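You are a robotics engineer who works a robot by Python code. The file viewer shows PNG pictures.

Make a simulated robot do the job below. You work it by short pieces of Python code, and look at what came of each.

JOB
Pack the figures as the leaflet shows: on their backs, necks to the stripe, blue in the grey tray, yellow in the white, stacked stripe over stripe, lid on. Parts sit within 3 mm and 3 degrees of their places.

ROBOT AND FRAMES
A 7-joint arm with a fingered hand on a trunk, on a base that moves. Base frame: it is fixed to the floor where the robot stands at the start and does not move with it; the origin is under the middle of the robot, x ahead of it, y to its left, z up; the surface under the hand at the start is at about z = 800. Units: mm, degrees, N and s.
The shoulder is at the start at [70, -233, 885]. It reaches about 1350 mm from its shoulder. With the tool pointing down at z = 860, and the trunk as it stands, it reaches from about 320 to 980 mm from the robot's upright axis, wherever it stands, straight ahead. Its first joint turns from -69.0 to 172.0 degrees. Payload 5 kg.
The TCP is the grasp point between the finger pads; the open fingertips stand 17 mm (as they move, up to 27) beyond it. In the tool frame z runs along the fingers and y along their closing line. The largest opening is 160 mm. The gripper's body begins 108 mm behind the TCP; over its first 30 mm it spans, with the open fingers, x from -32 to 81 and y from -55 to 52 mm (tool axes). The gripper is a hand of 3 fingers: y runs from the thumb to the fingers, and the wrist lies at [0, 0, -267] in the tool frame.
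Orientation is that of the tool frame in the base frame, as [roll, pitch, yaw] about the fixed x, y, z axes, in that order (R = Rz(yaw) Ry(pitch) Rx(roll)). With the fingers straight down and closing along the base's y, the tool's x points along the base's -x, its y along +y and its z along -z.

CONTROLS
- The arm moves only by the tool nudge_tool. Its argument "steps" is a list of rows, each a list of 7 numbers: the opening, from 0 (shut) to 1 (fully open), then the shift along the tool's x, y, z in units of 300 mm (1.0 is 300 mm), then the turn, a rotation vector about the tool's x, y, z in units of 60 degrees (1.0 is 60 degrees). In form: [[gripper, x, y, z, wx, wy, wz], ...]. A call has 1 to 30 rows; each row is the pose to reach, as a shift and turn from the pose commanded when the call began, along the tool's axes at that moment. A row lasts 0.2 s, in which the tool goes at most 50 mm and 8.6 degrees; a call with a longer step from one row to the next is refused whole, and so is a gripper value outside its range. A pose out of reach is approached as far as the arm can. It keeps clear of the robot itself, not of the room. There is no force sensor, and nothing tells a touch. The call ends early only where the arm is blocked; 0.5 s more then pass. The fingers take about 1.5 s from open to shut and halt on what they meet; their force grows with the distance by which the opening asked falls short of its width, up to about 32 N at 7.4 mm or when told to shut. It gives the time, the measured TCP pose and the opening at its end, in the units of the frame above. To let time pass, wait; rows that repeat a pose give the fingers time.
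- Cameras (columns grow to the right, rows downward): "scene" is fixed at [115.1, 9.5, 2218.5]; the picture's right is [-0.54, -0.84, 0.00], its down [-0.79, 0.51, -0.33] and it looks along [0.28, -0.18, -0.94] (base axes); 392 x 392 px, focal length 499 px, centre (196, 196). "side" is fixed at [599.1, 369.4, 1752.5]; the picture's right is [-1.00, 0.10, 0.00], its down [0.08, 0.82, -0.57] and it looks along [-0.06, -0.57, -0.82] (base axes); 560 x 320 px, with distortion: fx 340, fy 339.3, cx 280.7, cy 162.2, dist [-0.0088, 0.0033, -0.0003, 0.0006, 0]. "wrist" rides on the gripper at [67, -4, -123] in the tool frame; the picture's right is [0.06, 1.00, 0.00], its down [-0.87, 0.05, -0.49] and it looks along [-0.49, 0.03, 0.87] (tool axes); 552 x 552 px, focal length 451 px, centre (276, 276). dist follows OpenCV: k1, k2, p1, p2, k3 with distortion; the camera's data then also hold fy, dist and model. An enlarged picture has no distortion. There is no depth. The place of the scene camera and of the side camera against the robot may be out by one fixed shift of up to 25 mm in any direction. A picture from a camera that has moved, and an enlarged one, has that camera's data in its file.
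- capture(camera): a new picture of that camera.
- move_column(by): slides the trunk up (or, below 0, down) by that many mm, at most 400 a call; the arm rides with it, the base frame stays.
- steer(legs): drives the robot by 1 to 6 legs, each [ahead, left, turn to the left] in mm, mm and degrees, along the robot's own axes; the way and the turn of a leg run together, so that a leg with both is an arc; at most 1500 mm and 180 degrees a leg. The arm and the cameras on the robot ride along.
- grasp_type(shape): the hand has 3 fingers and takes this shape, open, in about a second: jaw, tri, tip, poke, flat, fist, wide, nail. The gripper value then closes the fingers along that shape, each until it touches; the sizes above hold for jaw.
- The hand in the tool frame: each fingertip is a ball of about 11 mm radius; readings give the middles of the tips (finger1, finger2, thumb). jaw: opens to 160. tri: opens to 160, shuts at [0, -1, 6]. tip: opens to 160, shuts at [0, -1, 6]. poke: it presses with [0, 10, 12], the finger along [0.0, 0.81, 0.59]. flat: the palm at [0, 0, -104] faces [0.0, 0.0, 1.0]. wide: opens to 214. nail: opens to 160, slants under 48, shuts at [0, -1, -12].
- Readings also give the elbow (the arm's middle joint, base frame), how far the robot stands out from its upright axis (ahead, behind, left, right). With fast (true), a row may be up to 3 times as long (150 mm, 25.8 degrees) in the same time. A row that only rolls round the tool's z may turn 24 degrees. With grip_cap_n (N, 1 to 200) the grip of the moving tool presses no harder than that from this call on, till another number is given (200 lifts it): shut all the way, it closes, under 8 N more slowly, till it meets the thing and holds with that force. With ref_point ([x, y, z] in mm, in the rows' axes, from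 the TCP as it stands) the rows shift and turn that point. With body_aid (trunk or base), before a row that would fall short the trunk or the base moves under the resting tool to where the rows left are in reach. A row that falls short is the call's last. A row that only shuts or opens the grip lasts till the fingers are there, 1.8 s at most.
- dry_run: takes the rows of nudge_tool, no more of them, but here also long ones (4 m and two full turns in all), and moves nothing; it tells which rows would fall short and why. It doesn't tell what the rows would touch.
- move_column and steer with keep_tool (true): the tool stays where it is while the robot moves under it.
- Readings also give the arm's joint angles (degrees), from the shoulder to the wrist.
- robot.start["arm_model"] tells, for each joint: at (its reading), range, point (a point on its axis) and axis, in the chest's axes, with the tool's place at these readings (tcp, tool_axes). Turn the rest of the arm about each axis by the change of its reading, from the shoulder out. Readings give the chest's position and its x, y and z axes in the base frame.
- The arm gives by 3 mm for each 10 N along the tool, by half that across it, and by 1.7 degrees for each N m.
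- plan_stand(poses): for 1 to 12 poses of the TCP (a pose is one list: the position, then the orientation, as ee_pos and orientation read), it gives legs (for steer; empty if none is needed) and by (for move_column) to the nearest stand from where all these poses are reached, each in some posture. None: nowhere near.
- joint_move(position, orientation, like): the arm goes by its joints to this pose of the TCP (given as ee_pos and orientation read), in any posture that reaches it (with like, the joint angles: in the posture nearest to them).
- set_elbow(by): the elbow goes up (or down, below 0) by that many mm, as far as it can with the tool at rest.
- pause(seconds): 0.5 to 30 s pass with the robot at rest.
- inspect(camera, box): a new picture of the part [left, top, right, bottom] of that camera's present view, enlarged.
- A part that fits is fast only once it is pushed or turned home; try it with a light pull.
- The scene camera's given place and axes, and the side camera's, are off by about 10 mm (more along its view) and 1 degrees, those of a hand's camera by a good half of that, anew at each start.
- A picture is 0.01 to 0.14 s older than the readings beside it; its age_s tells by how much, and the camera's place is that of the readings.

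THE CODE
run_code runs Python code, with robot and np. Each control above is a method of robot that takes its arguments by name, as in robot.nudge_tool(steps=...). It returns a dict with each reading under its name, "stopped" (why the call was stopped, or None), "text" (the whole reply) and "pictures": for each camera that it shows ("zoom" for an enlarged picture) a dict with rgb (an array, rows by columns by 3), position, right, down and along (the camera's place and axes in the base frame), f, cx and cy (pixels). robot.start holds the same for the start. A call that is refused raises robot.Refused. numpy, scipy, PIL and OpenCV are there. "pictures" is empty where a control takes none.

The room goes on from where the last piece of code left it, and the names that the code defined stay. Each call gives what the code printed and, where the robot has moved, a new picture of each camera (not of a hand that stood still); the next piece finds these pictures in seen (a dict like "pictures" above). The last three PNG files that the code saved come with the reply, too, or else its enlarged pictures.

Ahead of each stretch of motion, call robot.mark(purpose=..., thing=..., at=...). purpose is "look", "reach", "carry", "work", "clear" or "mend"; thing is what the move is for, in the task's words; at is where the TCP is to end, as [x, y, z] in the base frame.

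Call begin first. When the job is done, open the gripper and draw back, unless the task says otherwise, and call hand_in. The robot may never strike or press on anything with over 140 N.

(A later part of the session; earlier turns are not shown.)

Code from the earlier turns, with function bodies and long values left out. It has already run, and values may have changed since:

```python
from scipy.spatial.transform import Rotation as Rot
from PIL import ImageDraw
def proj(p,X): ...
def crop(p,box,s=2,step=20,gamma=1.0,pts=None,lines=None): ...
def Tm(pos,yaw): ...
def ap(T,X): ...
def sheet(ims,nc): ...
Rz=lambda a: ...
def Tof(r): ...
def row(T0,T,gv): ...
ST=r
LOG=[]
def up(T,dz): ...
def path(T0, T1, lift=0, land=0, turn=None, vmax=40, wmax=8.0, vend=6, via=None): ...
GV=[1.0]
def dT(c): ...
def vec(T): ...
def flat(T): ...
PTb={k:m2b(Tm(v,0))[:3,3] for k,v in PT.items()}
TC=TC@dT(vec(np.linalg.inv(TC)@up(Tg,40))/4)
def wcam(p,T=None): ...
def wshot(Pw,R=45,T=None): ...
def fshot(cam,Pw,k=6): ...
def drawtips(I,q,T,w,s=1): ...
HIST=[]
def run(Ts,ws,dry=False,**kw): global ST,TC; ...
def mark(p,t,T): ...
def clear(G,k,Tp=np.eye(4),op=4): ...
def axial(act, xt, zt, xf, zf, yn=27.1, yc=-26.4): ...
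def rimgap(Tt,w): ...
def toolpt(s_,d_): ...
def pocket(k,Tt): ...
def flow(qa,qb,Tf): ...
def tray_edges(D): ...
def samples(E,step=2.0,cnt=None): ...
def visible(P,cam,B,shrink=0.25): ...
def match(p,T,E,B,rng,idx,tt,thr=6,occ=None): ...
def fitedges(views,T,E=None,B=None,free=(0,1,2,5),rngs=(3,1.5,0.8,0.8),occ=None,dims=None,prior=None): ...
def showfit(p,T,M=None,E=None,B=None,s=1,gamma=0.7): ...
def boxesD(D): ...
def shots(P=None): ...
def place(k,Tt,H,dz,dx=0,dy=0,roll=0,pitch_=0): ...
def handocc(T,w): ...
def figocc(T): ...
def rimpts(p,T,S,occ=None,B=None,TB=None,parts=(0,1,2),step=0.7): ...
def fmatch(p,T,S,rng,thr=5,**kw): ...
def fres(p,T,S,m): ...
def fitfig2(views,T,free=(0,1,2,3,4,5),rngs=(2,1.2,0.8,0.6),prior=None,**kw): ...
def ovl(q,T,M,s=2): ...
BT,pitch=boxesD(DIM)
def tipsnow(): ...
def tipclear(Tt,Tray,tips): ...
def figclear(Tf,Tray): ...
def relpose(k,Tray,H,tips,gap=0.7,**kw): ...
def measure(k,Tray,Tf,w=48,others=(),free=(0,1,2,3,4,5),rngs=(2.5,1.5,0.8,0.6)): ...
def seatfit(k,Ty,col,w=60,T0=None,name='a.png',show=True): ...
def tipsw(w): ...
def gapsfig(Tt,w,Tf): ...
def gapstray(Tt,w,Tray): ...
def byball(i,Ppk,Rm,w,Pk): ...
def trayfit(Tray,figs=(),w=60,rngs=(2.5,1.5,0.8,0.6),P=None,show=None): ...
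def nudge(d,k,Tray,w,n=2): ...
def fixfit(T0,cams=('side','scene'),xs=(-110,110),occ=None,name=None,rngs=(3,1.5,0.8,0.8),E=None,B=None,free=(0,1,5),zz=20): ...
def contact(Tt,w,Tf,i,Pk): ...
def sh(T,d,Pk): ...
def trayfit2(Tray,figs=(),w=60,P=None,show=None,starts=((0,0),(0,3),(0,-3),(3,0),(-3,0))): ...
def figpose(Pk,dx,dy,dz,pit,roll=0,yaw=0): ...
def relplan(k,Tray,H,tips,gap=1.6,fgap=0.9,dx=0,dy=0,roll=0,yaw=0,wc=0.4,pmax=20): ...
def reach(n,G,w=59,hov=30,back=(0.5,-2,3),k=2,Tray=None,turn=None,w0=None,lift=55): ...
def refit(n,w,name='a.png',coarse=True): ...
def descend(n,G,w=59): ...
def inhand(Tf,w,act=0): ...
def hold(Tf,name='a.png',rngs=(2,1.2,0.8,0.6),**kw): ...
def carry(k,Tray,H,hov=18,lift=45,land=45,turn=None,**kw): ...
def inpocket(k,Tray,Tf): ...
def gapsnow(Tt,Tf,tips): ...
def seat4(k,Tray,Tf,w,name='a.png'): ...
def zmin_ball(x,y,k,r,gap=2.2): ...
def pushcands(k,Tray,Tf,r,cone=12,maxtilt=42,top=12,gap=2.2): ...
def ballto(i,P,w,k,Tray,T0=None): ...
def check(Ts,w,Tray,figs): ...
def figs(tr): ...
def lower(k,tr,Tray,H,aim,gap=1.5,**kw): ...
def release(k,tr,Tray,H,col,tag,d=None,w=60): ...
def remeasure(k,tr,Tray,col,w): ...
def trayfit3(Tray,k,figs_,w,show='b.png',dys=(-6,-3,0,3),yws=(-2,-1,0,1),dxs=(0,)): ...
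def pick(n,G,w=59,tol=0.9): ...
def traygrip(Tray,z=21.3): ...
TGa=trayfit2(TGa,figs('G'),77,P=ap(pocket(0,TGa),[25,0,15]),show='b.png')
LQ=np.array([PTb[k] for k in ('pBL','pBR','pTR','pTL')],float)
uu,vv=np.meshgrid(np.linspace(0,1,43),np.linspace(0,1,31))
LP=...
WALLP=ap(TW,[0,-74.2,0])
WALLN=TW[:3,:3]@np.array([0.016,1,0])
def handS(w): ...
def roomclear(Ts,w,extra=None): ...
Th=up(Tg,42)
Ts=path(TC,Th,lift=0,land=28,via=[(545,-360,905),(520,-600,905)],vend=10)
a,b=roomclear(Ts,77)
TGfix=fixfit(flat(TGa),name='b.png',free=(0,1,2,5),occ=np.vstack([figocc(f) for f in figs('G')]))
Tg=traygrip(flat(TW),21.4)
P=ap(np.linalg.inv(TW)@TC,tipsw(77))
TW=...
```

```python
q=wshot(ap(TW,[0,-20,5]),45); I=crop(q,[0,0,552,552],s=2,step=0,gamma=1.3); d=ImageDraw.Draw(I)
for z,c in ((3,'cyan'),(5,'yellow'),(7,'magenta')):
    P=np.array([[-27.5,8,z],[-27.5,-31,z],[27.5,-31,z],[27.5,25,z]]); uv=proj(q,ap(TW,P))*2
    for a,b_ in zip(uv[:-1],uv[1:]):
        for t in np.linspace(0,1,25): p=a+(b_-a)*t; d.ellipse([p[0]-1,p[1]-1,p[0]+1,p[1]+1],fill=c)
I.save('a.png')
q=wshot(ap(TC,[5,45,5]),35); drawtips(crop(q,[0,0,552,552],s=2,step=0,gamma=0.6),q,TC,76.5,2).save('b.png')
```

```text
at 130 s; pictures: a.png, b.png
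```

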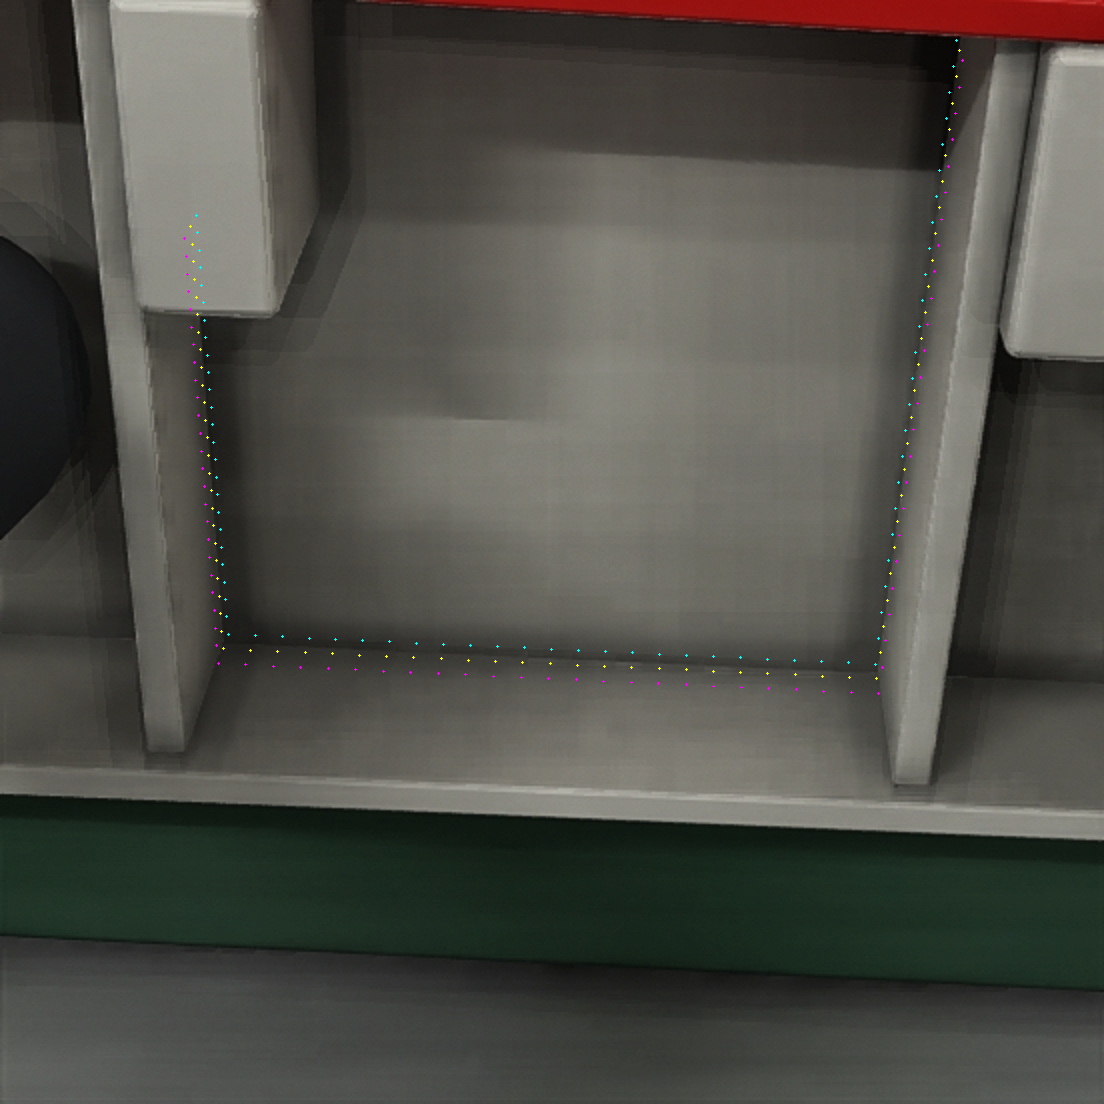

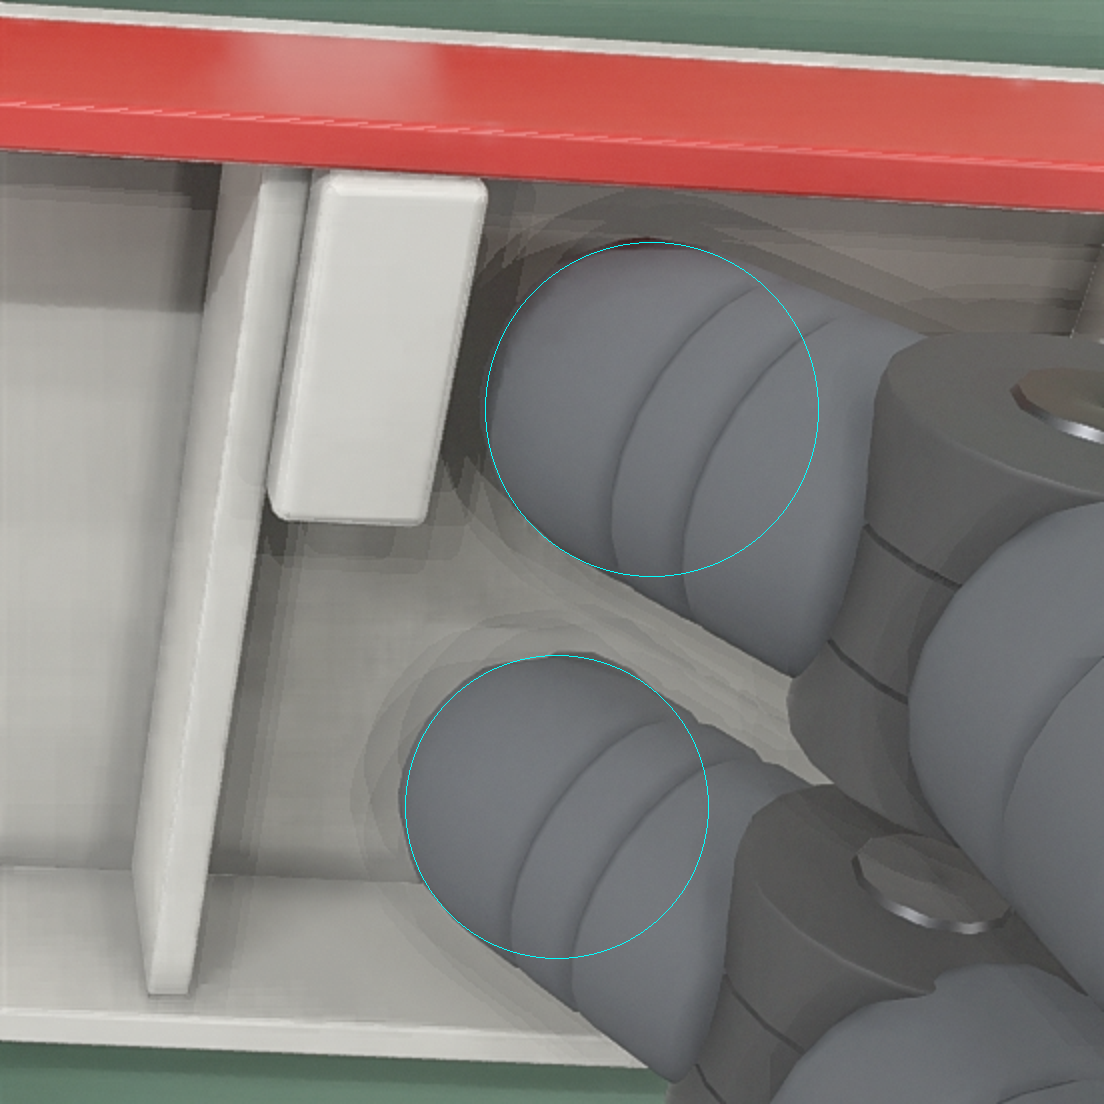

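```python
Tt=up(TC@dT(np.array([0,0,0,-0.8,0,0])),0.2)
run([Tt,Tt,Tt],[77,48,48],grip_cap_n=12)
TW=trayfit2(TW,[],66,P=ap(TW,[0,0,15]),show='a.png'); print(vec(TW)); print(ap(np.linalg.inv(TW)@TC,tipsnow()).round(1))
```

```text
t 130.6 pos [553.3, -670.0, 827.7] err [0.2 3.4 2.7] [ 0.41  0.17 -0.42] w 63.2 tips [[14.2, 43.0, 6.7], [-15.0, 36.6, 5.3], [-0.4, -43.8, 4.7]] q [97, 33, -122, 61, -68, 19, 34] stop None
 tray [ 0.9   0.8   0.39 -0.21 -0.29  0.1 ] 0.06 [816, 816, 544, 793, 714]
[ 550.32 -675.82  802.4     0.55   -0.58   43.77]
[[ 48.   15.   16.7]
 [ 41.7 -15.   17. ]
 [-40.1  -0.2  17.3]]
at 131 s; pictures: scene, wrist, side, a.png
```

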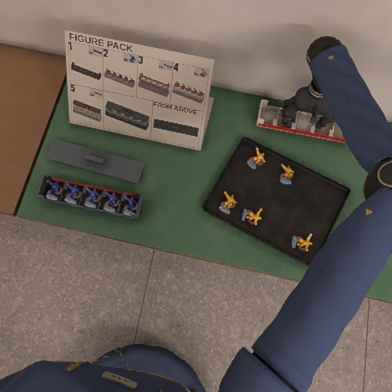

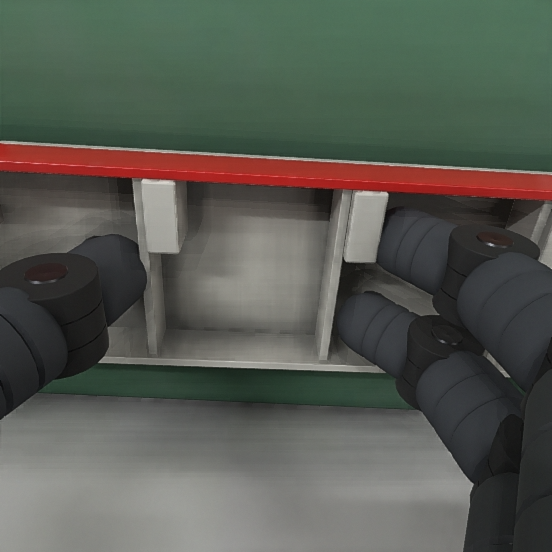

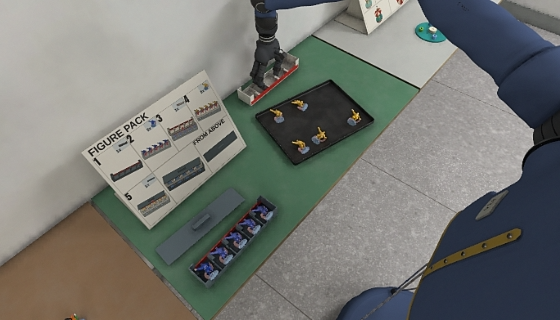

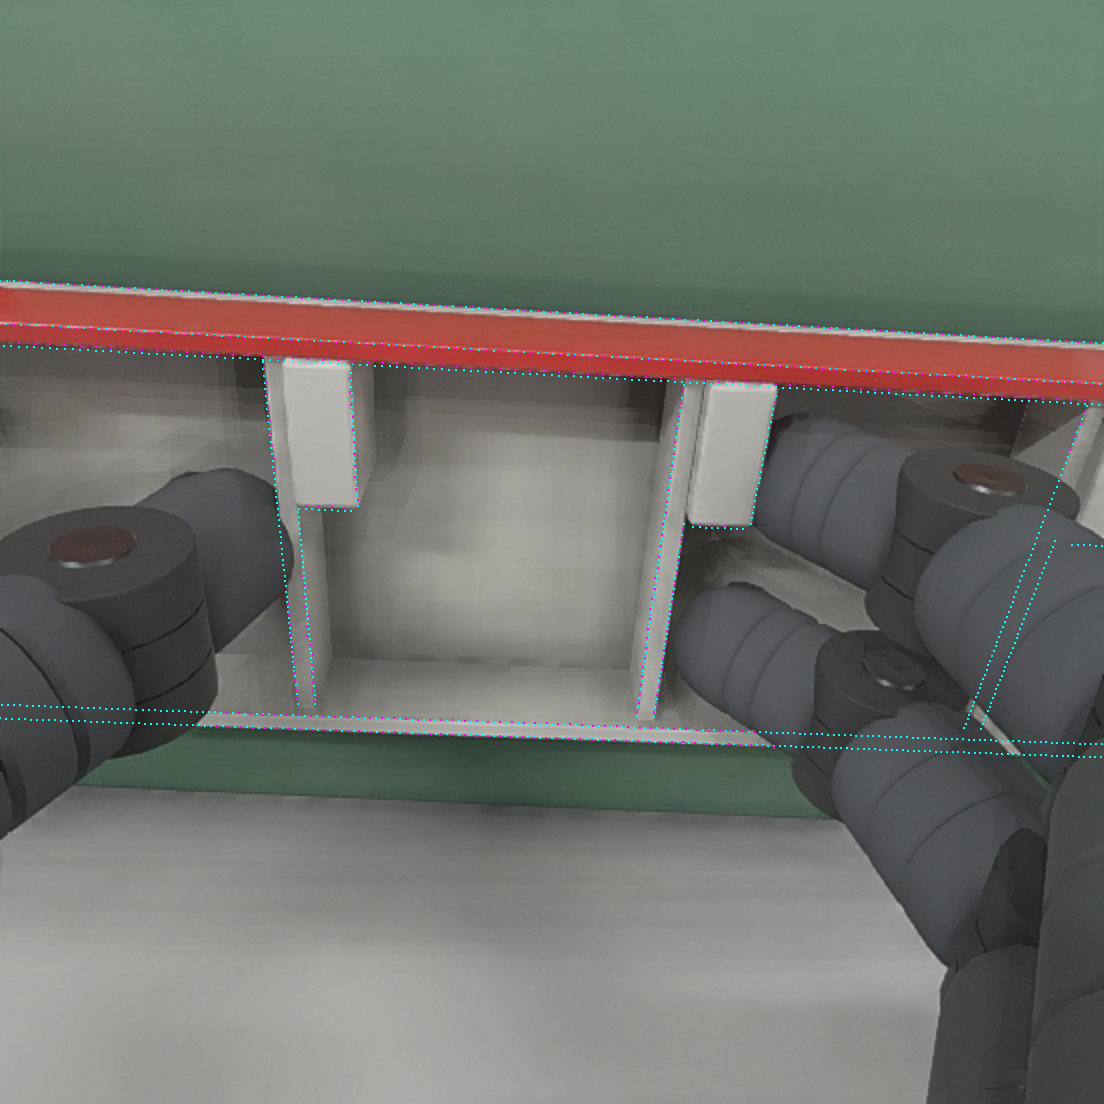

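```python
run([TC.copy()]*2,38,grip_cap_n=18)
TW=trayfit2(TW,[],64,P=ap(TW,[0,0,15]),starts=((0,0),)); print(ap(np.linalg.inv(TW)@TC,tipsnow()).round(1))
HW=np.linalg.inv(TC)@TW
Tplace=up(TGa,46.5)@np.linalg.inv(HW)
mark('carry','white tray',Tplace)
T0=TC.copy(); run([sh(T0,(0,d*0.25,d),TW) for d in (2,5,9,15)],38)
TW=trayfit2(TC@HW,[],64,P=ap(TC@HW,[0,0,15]),show='a.png',starts=((0,0),)); print(ap(np.linalg.inv(TW)@TC,tipsnow()).round(1)); print(vec(TW))
```

```text
t 131.1 pos [553.4, -670.0, 827.5] err [0.3 3.4 2.5] [ 0.41  0.17 -0.42] w 62.0 tips [[14.2, 43.0, 6.7], [-15.1, 35.4, 5.0], [-0.5, -43.3, 3.8]] q [97, 33, -122, 61, -68, 19, 34] stop None
 tray [ 0.5   0.04  0.23 -0.04  0.11  0.06] 0.06 [795]
[[ 47.5  14.9  16.6]
 [ 39.9 -15.1  16.8]
 [-40.1  -0.2  17. ]]
t 132.3 pos [551.5, -667.8, 840.9] err [1.1 3.  0.9] [ 0.41  0.07 -0.42] w 61.5 tips [[14.2, 43.0, 6.7], [-15.1, 35.4, 5.0], [-0.5, -43.3, 3.8]] q [98, 34, -121, 62, -68, 18, 34] stop None
 tray [ 0.01 -0.04 -0.04 -0.22 -0.03  0.08] 0.06 [797]
[[ 47.5  14.8  16.6]
 [ 39.9 -15.2  16.8]
 [-40.1  -0.2  17. ]]
[ 548.02 -672.93  817.61    0.28   -0.6    43.9 ]
at 132 s; pictures: scene, wrist, side, a.png
```

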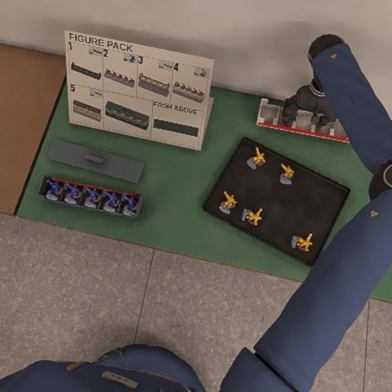

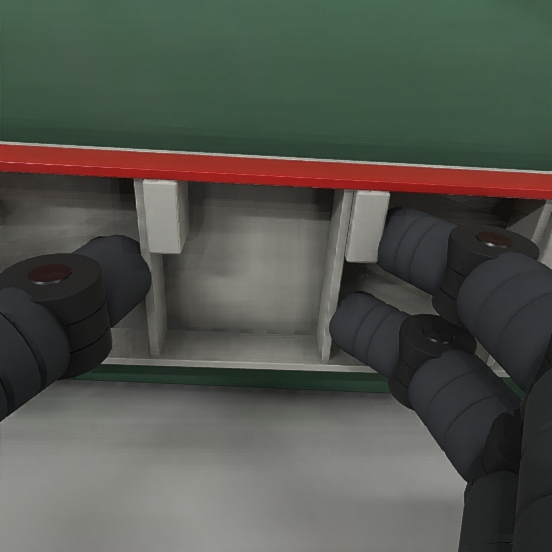

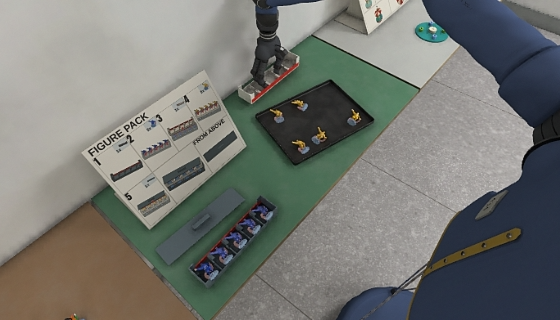

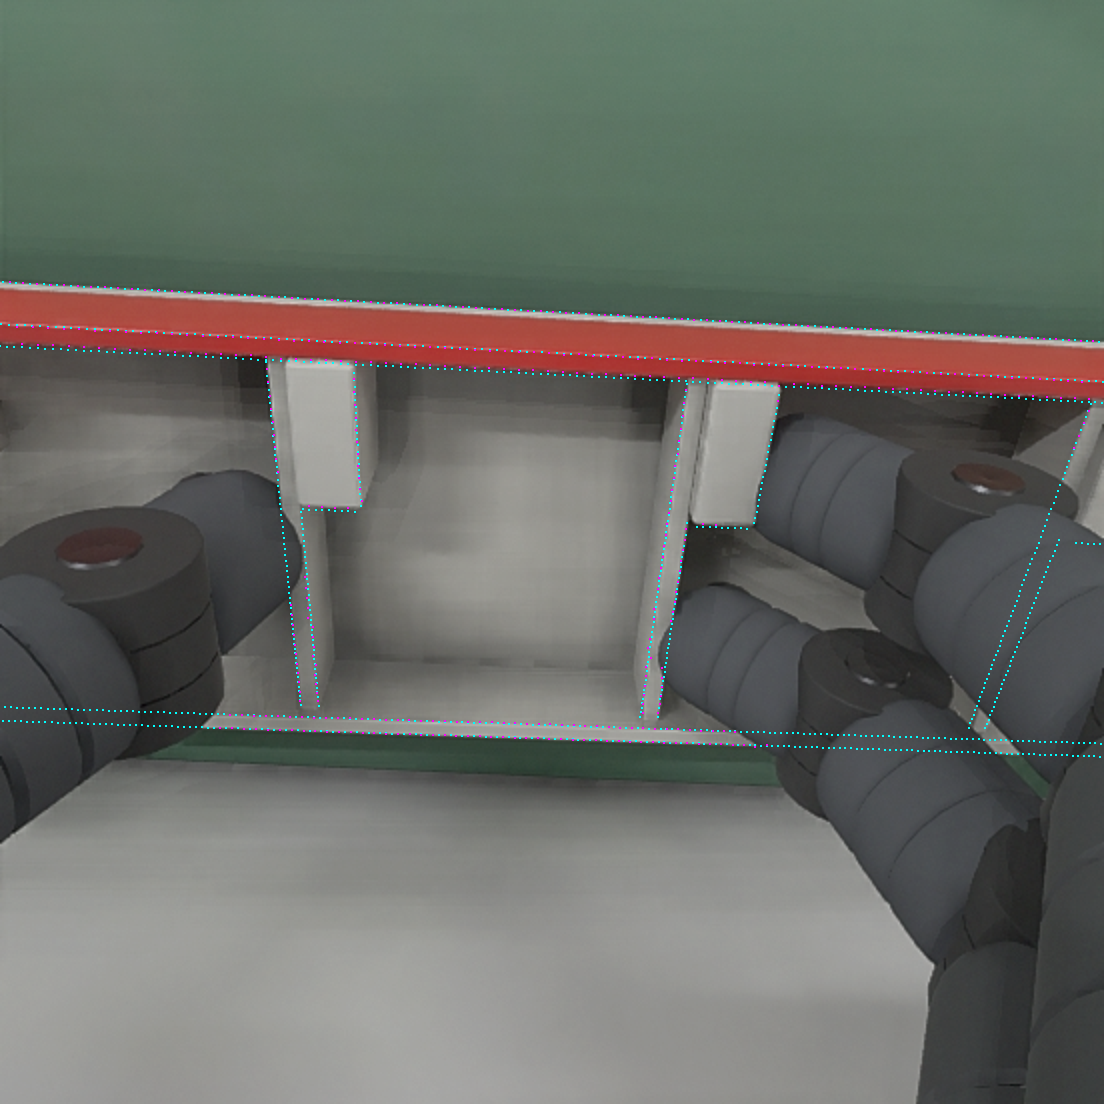

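```python
HW=np.linalg.inv(TC)@TW
TP=np.array([[x,y,z] for x in np.linspace(-146.6,146.6,13) for y in (-34,34) for z in (-4,46.5)]); extra=np.c_[ap(HW,TP),np.zeros(len(TP))]
Tgoal=up(flat(TGa),46.5)
Th=up(Tgoal@np.linalg.inv(HW),20)
Ts=path(TC,Th,lift=65,land=28,via=[(450,-520,920),(500,-220,925)],turn=180,vmax=34,wmax=7,vend=6)
a,b=roomclear(Ts,62,extra)
low=[ap(t@HW,TP)[:,2].min().round() for t in Ts]; print(low); print([np.round(t[:2,3]).tolist() for t in Ts[::3]])
def dryall(Ts,w):
    Tsub=Ts[1::2]; rows=[row(TC,T,w/160) for T in Tsub[:30]]; print(robot.dry_run(steps=rows)['text'].split('\n')[0])
dryall(Ts,38)
```

```text
leaflet 69 wall 19 rows 31
[np.float64(824.0), np.float64(848.0), np.float64(877.0), np.float64(880.0), np.float64(883.0), np.float64(885.0), np.float64(888.0), np.float64(890.0), np.float64(892.0), np.float64(893.0), np.float64(894.0), np.float64(894.0), np.float64(895.0), np.float64(895.0), np.float64(896.0), np.float64(896.0), np.float64(897.0), np.float64(897.0), np.float64(898.0), np.float64(898.0), np.float64(898.0), np.float64(898.0), np.float64(898.0), np.float64(898.0), np.float64(898.0), np.float64(898.0), np.float64(898.0), np.float64(898.0), np.float64(892.0), np.float64(877.0), np.float64(870.0)]
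[[550.0, -671.0], [529.0, -638.0], [479.0, -563.0], [456.0, -483.0], [471.0, -394.0], [486.0, -305.0], [504.0, -218.0], [563.0, -151.0], [624.0, -84.0], [683.0, -20.0], [697.0, -4.0]]
would fall short: row 15 (row 15: joint 5, 7 at its end (1 is at the shoulder); short by 9.0 mm and 108.0 degrees; another posture of the arm reaches the last pose; with body_aid the robot looks for a place from which the rows are in reach)
at 132 s; pictures: scene, wrist, side
```

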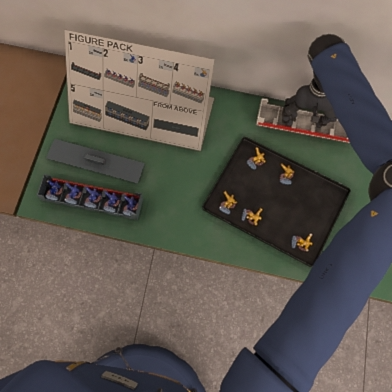

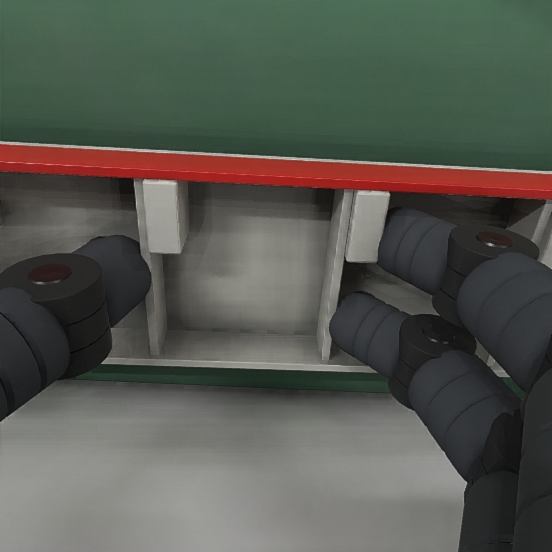

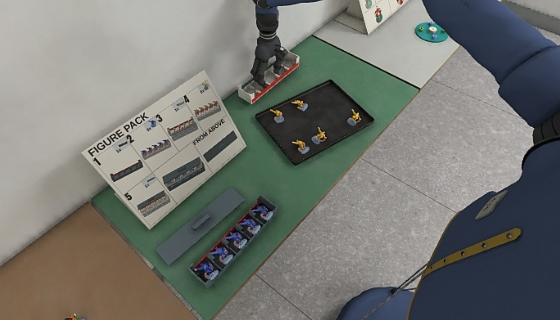

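```python
def mkrows(Ts,ws):
    rows=[]; prev=np.zeros(3)
    for T,w in zip(Ts,ws):
        r=list(row(TC,T,np.clip(w/160,0,1))); v=np.array(r[4:]); n=np.linalg.norm(v)
        if n>1.5:
            v2=v*(1-6/n)
            if np.linalg.norm(v2-prev)<np.linalg.norm(v-prev): v=v2
        prev=v; rows.append([float(a) for a in r[:4]]+[float(a) for a in v])
    return rows
def run(Ts,ws,dry=False,**kw):
    global ST,TC
    if np.isscalar(ws): ws=[ws]*len(Ts)
    ws=list(ws)
    while len(Ts):
        rows=mkrows(Ts[:30],ws[:30])
        if dry:
            t=robot.dry_run(steps=rows)['text'].split('\n')[0]; print(len(Ts),'rows:',t); return t
        r=robot.nudge_tool(steps=rows,**kw); ST=r; GV[0]=ws[:30][-1]; TC=Ts[:30][-1].copy(); LOG.append(r['text'])
        D=np.linalg.inv(TC)@Tof(r); HIST.append((TC.copy(),r))
        print('t',r['t'],'pos',r['ee_pos'],'err',(Tof(r)[:3,3]-TC[:3,3]).round(1),Rot.from_matrix(D[:3,:3]).as_rotvec(degrees=True).round(2),'w',r['width'],'tips',r['fingertips'],'q',np.round(r['joint angles']).astype(int).tolist(),'stop',r['stopped'])
        if r['stopped'] or np.linalg.norm(D[:3,3])>8: print(r['text']); raise RuntimeError('fell short')
        Ts=Ts[30:]; ws=ws[30:]
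    return r
Th2=Th.copy(); Th2[:3,:3]=Rz(-1.0)@Th[:3,:3]
Ts=path(TC,Th2,lift=65,land=28,via=[(450,-520,920),(500,-220,925)],turn=180,vmax=35.5,wmax=7.5,vend=6)
roomclear(Ts,62,extra); R_=np.array(mkrows(Ts,[38]*len(Ts))); print((R_[-4:,4:]*60).round(1))
run(Ts,38,dry=True)
```

```text
leaflet 69 wall 19 rows 29
[[  -1.1    2.4 -174.1]
 [  -1.2    2.5 -178.7]
 [  -1.2    2.5 -179.3]
 [  -1.2    2.5 -179.3]]
29 rows: every row is in reach
at 132 s; pictures: scene, wrist, side
```

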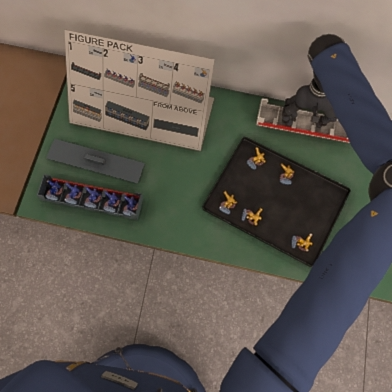

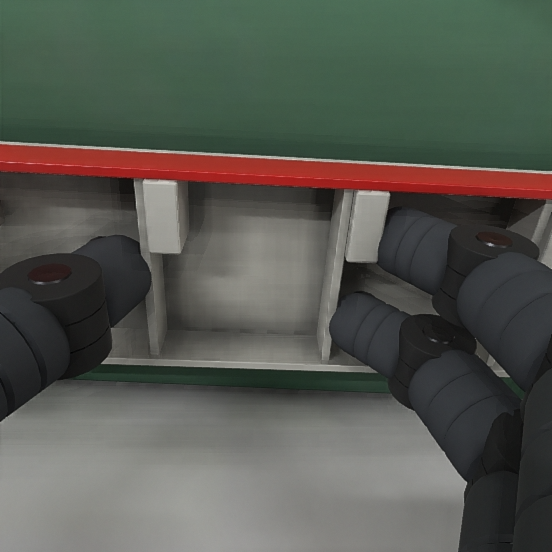

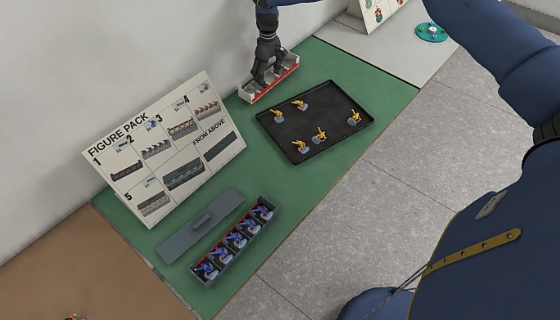

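```python
run(Ts,38)
TW=trayfit2(TC@HW,[],62,P=ap(TC@HW,[0,10,15]),show='a.png',starts=((0,0),)); HW=np.linalg.inv(TC)@TW; print(ap(np.linalg.inv(TW)@TC,tipsnow()).round(1))
hS=handS(62); hocc=np.c_[ap(TC,hS[:,:3]),hS[:,3]]
TWfix=fixfit(TW,name='b.png',free=(0,1,2,3,4,5),occ=hocc,xs=(-115,115),zz=0,rngs=(4,2.5,1.5,0.8,0.8)); print(vec(np.linalg.inv(TGfix)@TWfix), vec(np.linalg.inv(TGa)@TW))
```

```text
t 139.3 pos [697.2, -1.6, 895.0] err [-0.1  2.2 -1.6] [-0.23  0.1  -0.39] w 61.3 tips [[14.2, 43.0, 6.7], [-15.1, 35.4, 5.0], [-0.5, -43.3, 3.8]] q [110, 0, -117, 105, -60, 13, -72] stop None
 tray [ 0.02 -0.21 -0.05 -1.15 -0.11  0.26] 0.07 [779]
[[ 47.6  14.5  16.9]
 [ 39.8 -15.5  16.4]
 [-40.1  -0.1  17.1]]
 fixed [-1.16 -0.81  0.07  1.03  0.08  0.27] 0.1 [566, 368, 403, 436]
[-0.75 -1.   67.14 -0.12 -0.03 -0.77] [ 0.13 -0.36 66.45 -0.96 -0.01 -0.74]
at 139 s; pictures: scene, wrist, side, a.png, b.png
```

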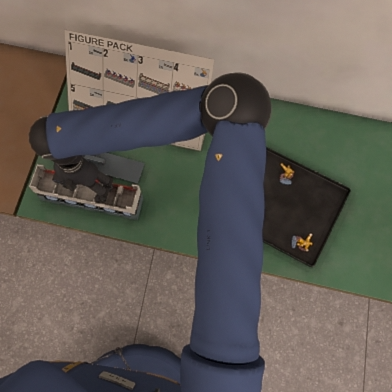

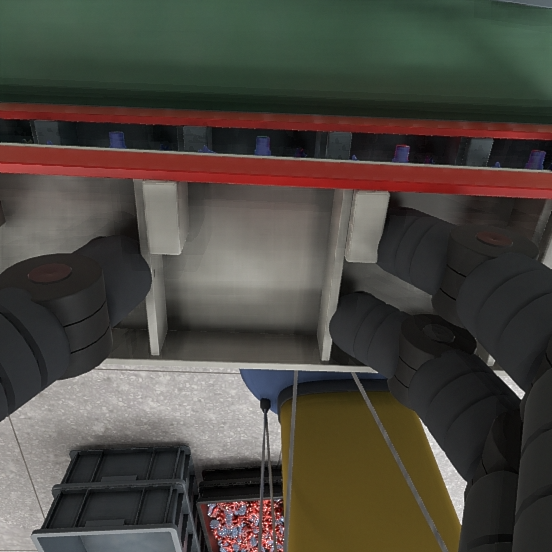

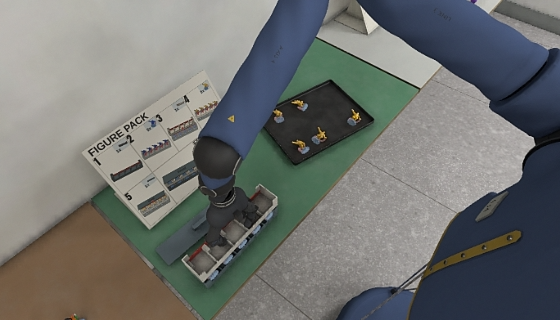

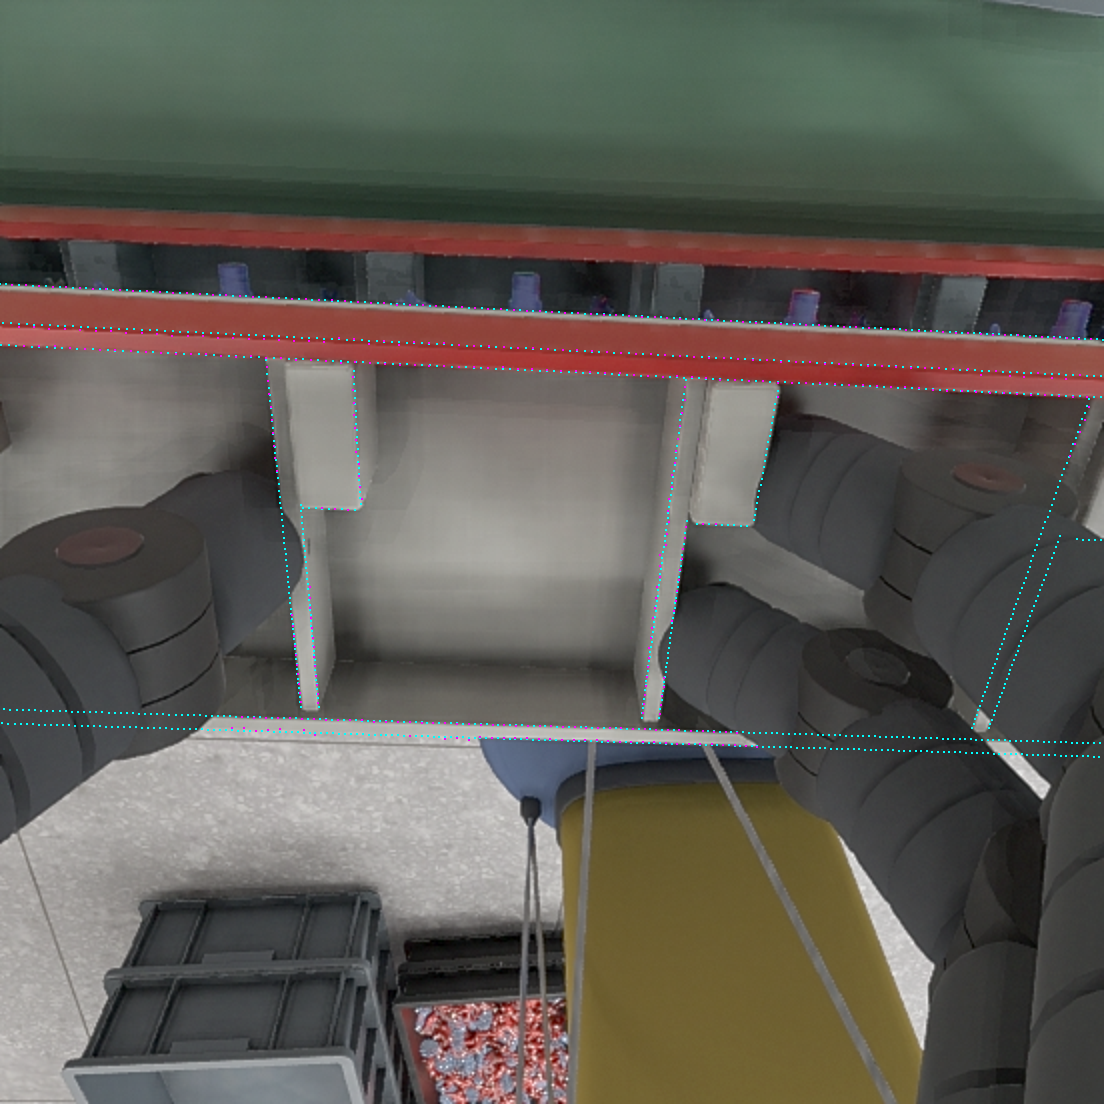

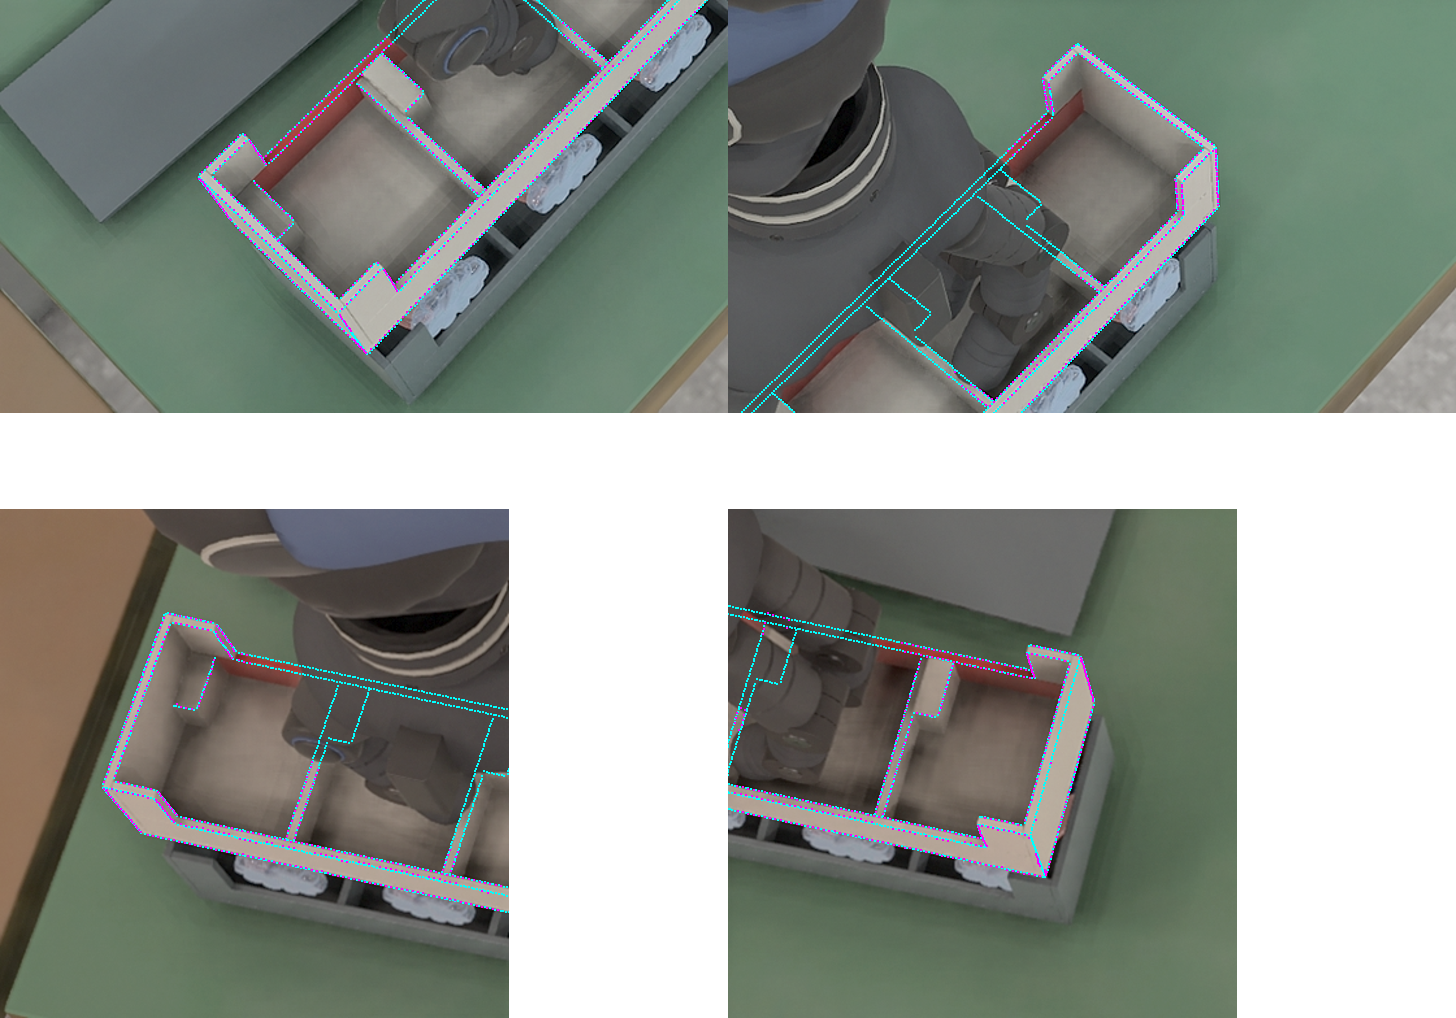

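```python
def relfix(TW0,name='b.png'):
    hS=handS(62); hocc=np.c_[ap(TC,hS[:,:3]),hS[:,3]]
    Tn=fixfit(TW0,name=name,free=(0,1,2,3,4,5),occ=hocc,xs=(-115,115),zz=0,rngs=(2.2,1.3,0.8,0.8)); print(' white on grey (fixed cams)',vec(np.linalg.inv(TGfix)@Tn)); return Tn
def greywrist(TWc):
    qf=wcam(robot.capture(camera='wrist')['pictures']['wrist']); qs=[qf]+[wshot(ap(TGa,[x,30,20]),45) for x in (-60,60)]
    off=(np.linalg.inv(TGa)@TWc)[:3,3]; B2=np.vstack([BT,BT+np.repeat(off,2)])
    Ty,x,e,M=fitedges(qs,TGa,B=B2,occ=np.vstack([handocc(TC,62)]+[figocc(f) for f in figs('G')]),rngs=(2,1.2,0.8,0.6),free=(0,1,2,4,5)); print(' grey by wrist',x,[len(m[0]) for m in M],'white on grey',vec(np.linalg.inv(Ty)@TWc)); return Ty,qf,M,B2
Ty,qf,M,B2=greywrist(TW)
Tn=TGfix@Tm([0,0,52.5],0)@dT(np.array([0,0,0,0.2,0,0])); Tt=Tn@np.linalg.inv(TWfix)@TC
run(path(TC,Tt,land=6,vmax=8,vend=4),38)
TW=trayfit2(TC@HW,[],62,P=ap(TC@HW,[0,10,15]),starts=((0,0),)); HW=np.linalg.inv(TC)@TW
TWfix=relfix(Tn)
Ty,qf,M,B2=greywrist(TW); showfit(qf,Ty,M[0],B=B2,s=2).save('a.png')
```

```text
grey by wrist [ 0.86  0.94 -0.48  0.16 -0.06] [370, 151, 152] white on grey [-0.93 -1.31 66.93 -0.96 -0.17 -0.69]
t 140.4 pos [695.8, -2.8, 878.6] err [-1.7  2.2 -3.4] [-0.16  0.08 -0.22] w 61.3 tips [[14.2, 43.0, 6.7], [-15.1, 35.4, 5.0], [-0.5, -43.3, 3.8]] q [109, 0, -118, 105, -59, 12, -72] stop None
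 tray [0.03 0.02 0.05 0.01 0.01 0.  ] 0.06 [776]
 fixed [ 0.27 -0.17  0.03  0.07  0.12 -0.2 ] 0.1 [557, 372, 390, 447]
 white on grey (fixed cams) [ 0.27 -0.17 52.53  0.27  0.12 -0.2 ]
 grey by wrist [-1.29  0.05 -6.    2.35 -0.31] [334, 141, 147] white on grey [-0.23  0.68 57.91 -0.64 -2.33  0.32]
at 140 s; pictures: scene, wrist, side, b.png, a.png
```

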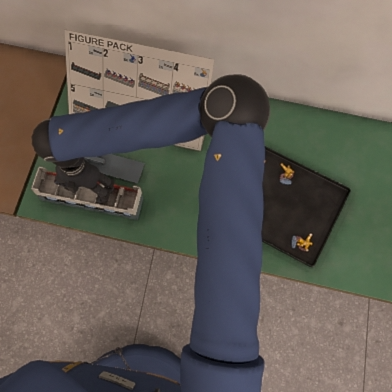

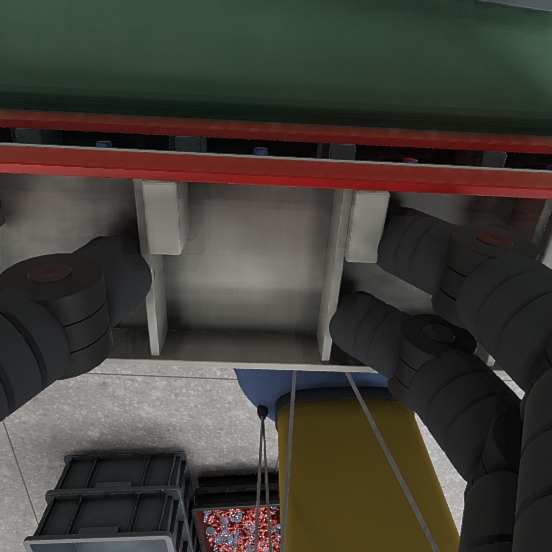

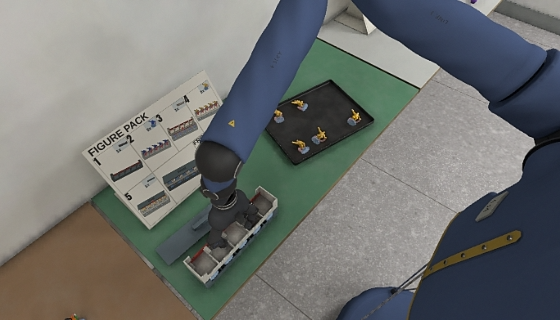

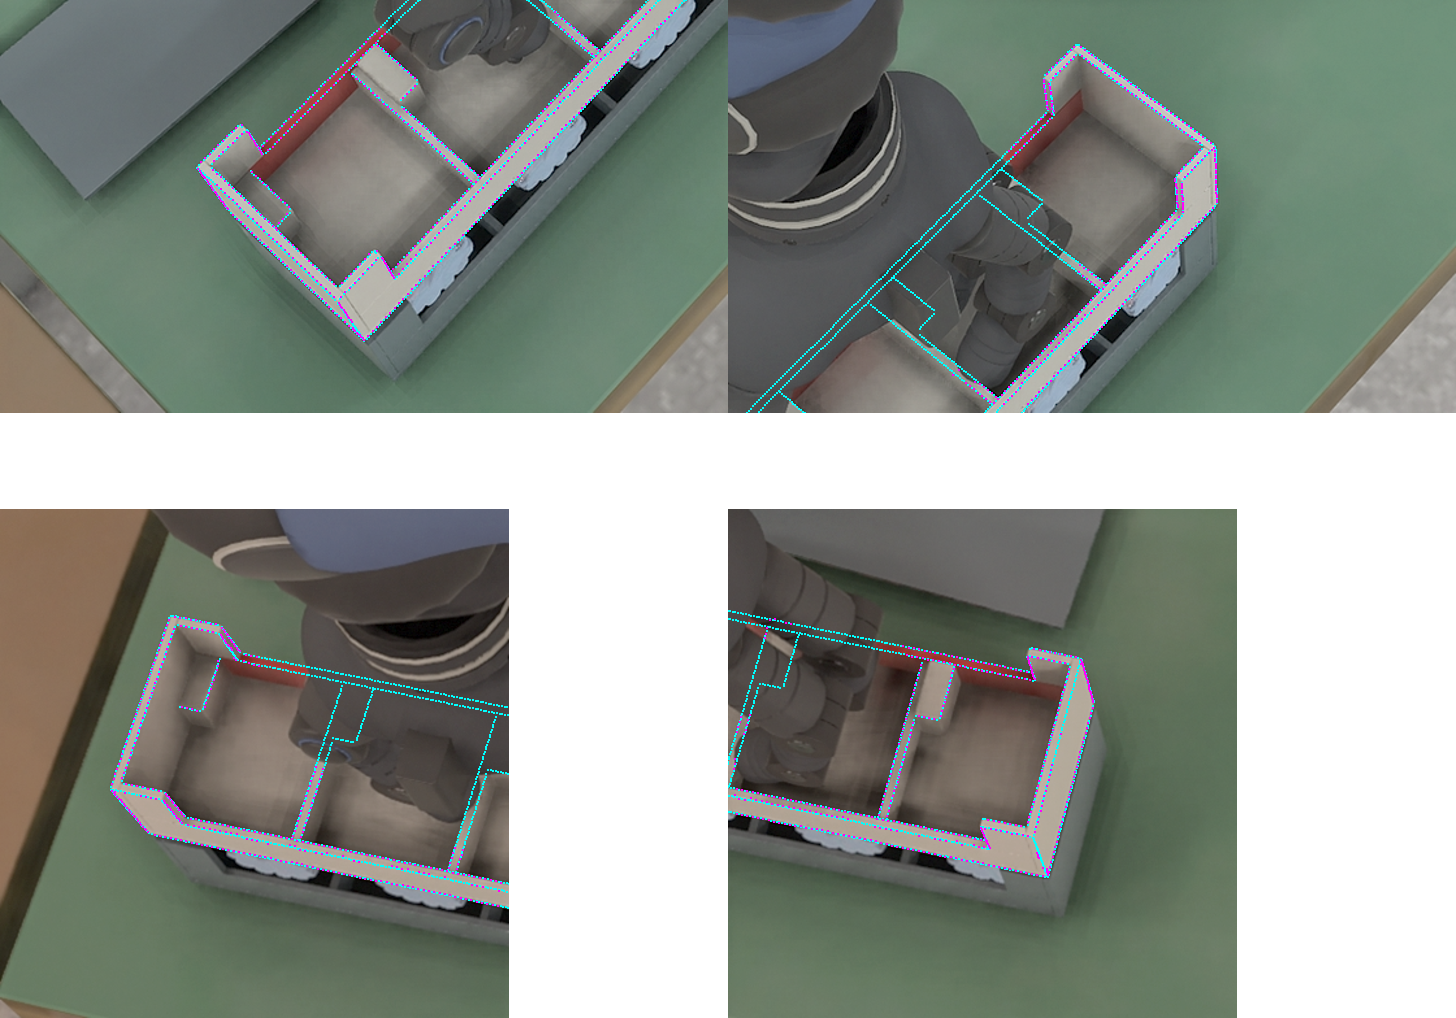

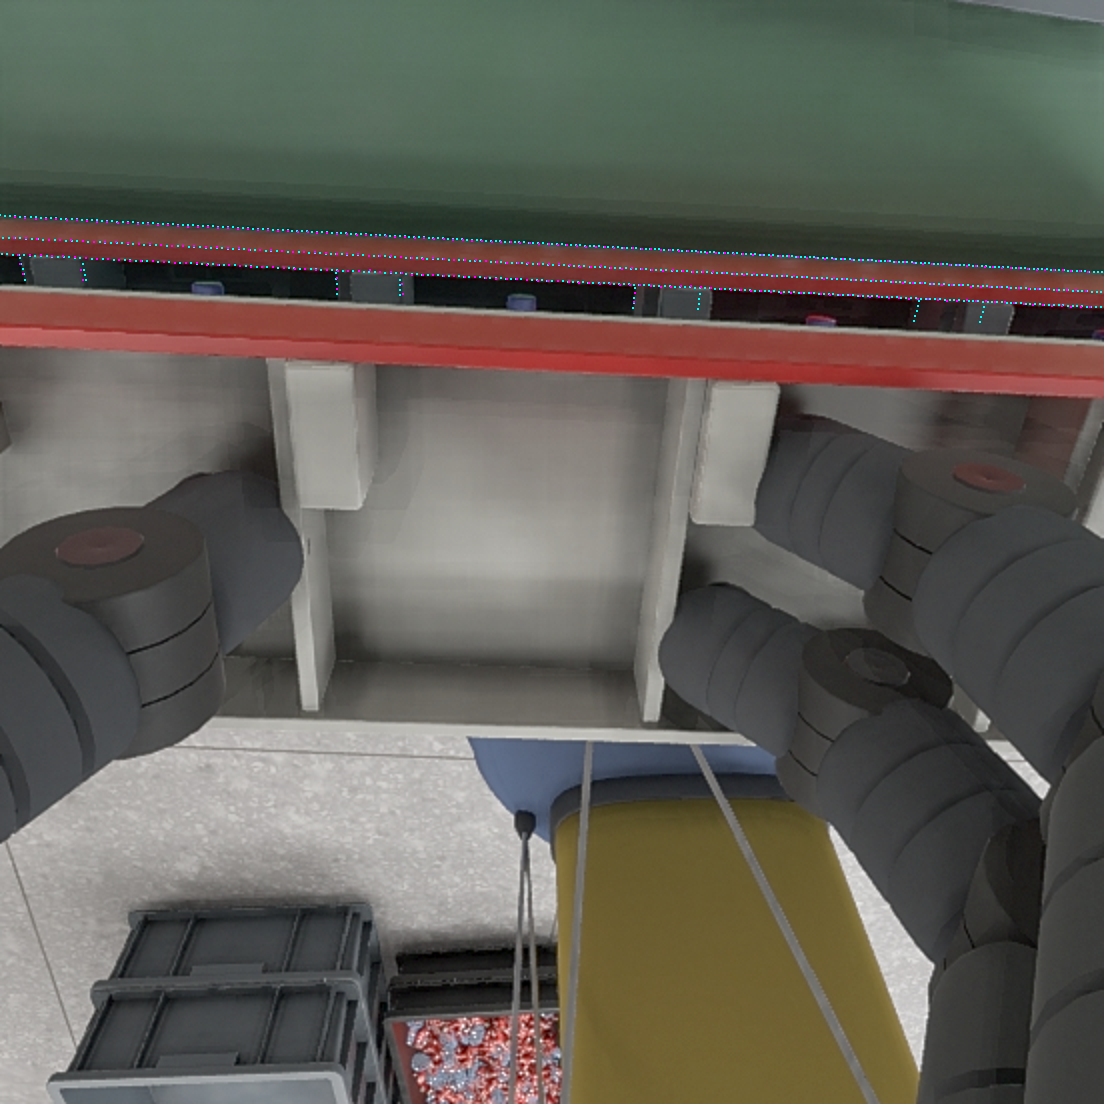

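```python
Tn=TGfix@Tm([0,0,46.1],0)@dT(np.array([0,0,0,0.1,0,0])); Tt=Tn@np.linalg.inv(TWfix)@TC
run([up(Tt,4),up(Tt,2),up(Tt,0.8),Tt],38)
TW=trayfit2(TC@HW,[],62,P=ap(TC@HW,[0,10,15]),starts=((0,0),)); HW=np.linalg.inv(TC)@TW
TWfix=relfix(Tn)
ims=[]
for cam in ('side','scene'):
    for x in (-135,135):
        v=fshot(cam,ap(TGfix,[x,-25,40])); c=proj(v,ap(TGfix,[x,-25,40])); ims.append(crop(v,[int(c[0])-90,int(c[1])-90,int(c[0])+90,int(c[1])+90],s=3,step=0,gamma=0.7))
sheet(ims,2).save('a.png')
```

```text
t 141.5 pos [697.0, -3.1, 873.8] err [-0.9  1.9 -1.8] [ 0.06 -0.25 -0.32] w 61.3 tips [[14.2, 43.0, 6.7], [-15.1, 35.4, 5.0], [-0.5, -43.3, 3.8]] q [109, 0, -118, 104, -59, 12, -73] stop None
 tray [ 0.01  0.04  0.02 -0.    0.02 -0.04] 0.06 [771]
 fixed [-0.58 -0.52  0.65 -0.37  0.12  0.18] 0.1 [564, 370, 401, 452]
 white on grey (fixed cams) [-0.58 -0.52 46.75 -0.27  0.12  0.18]
at 141 s; pictures: scene, wrist, side, b.png, a.png
```

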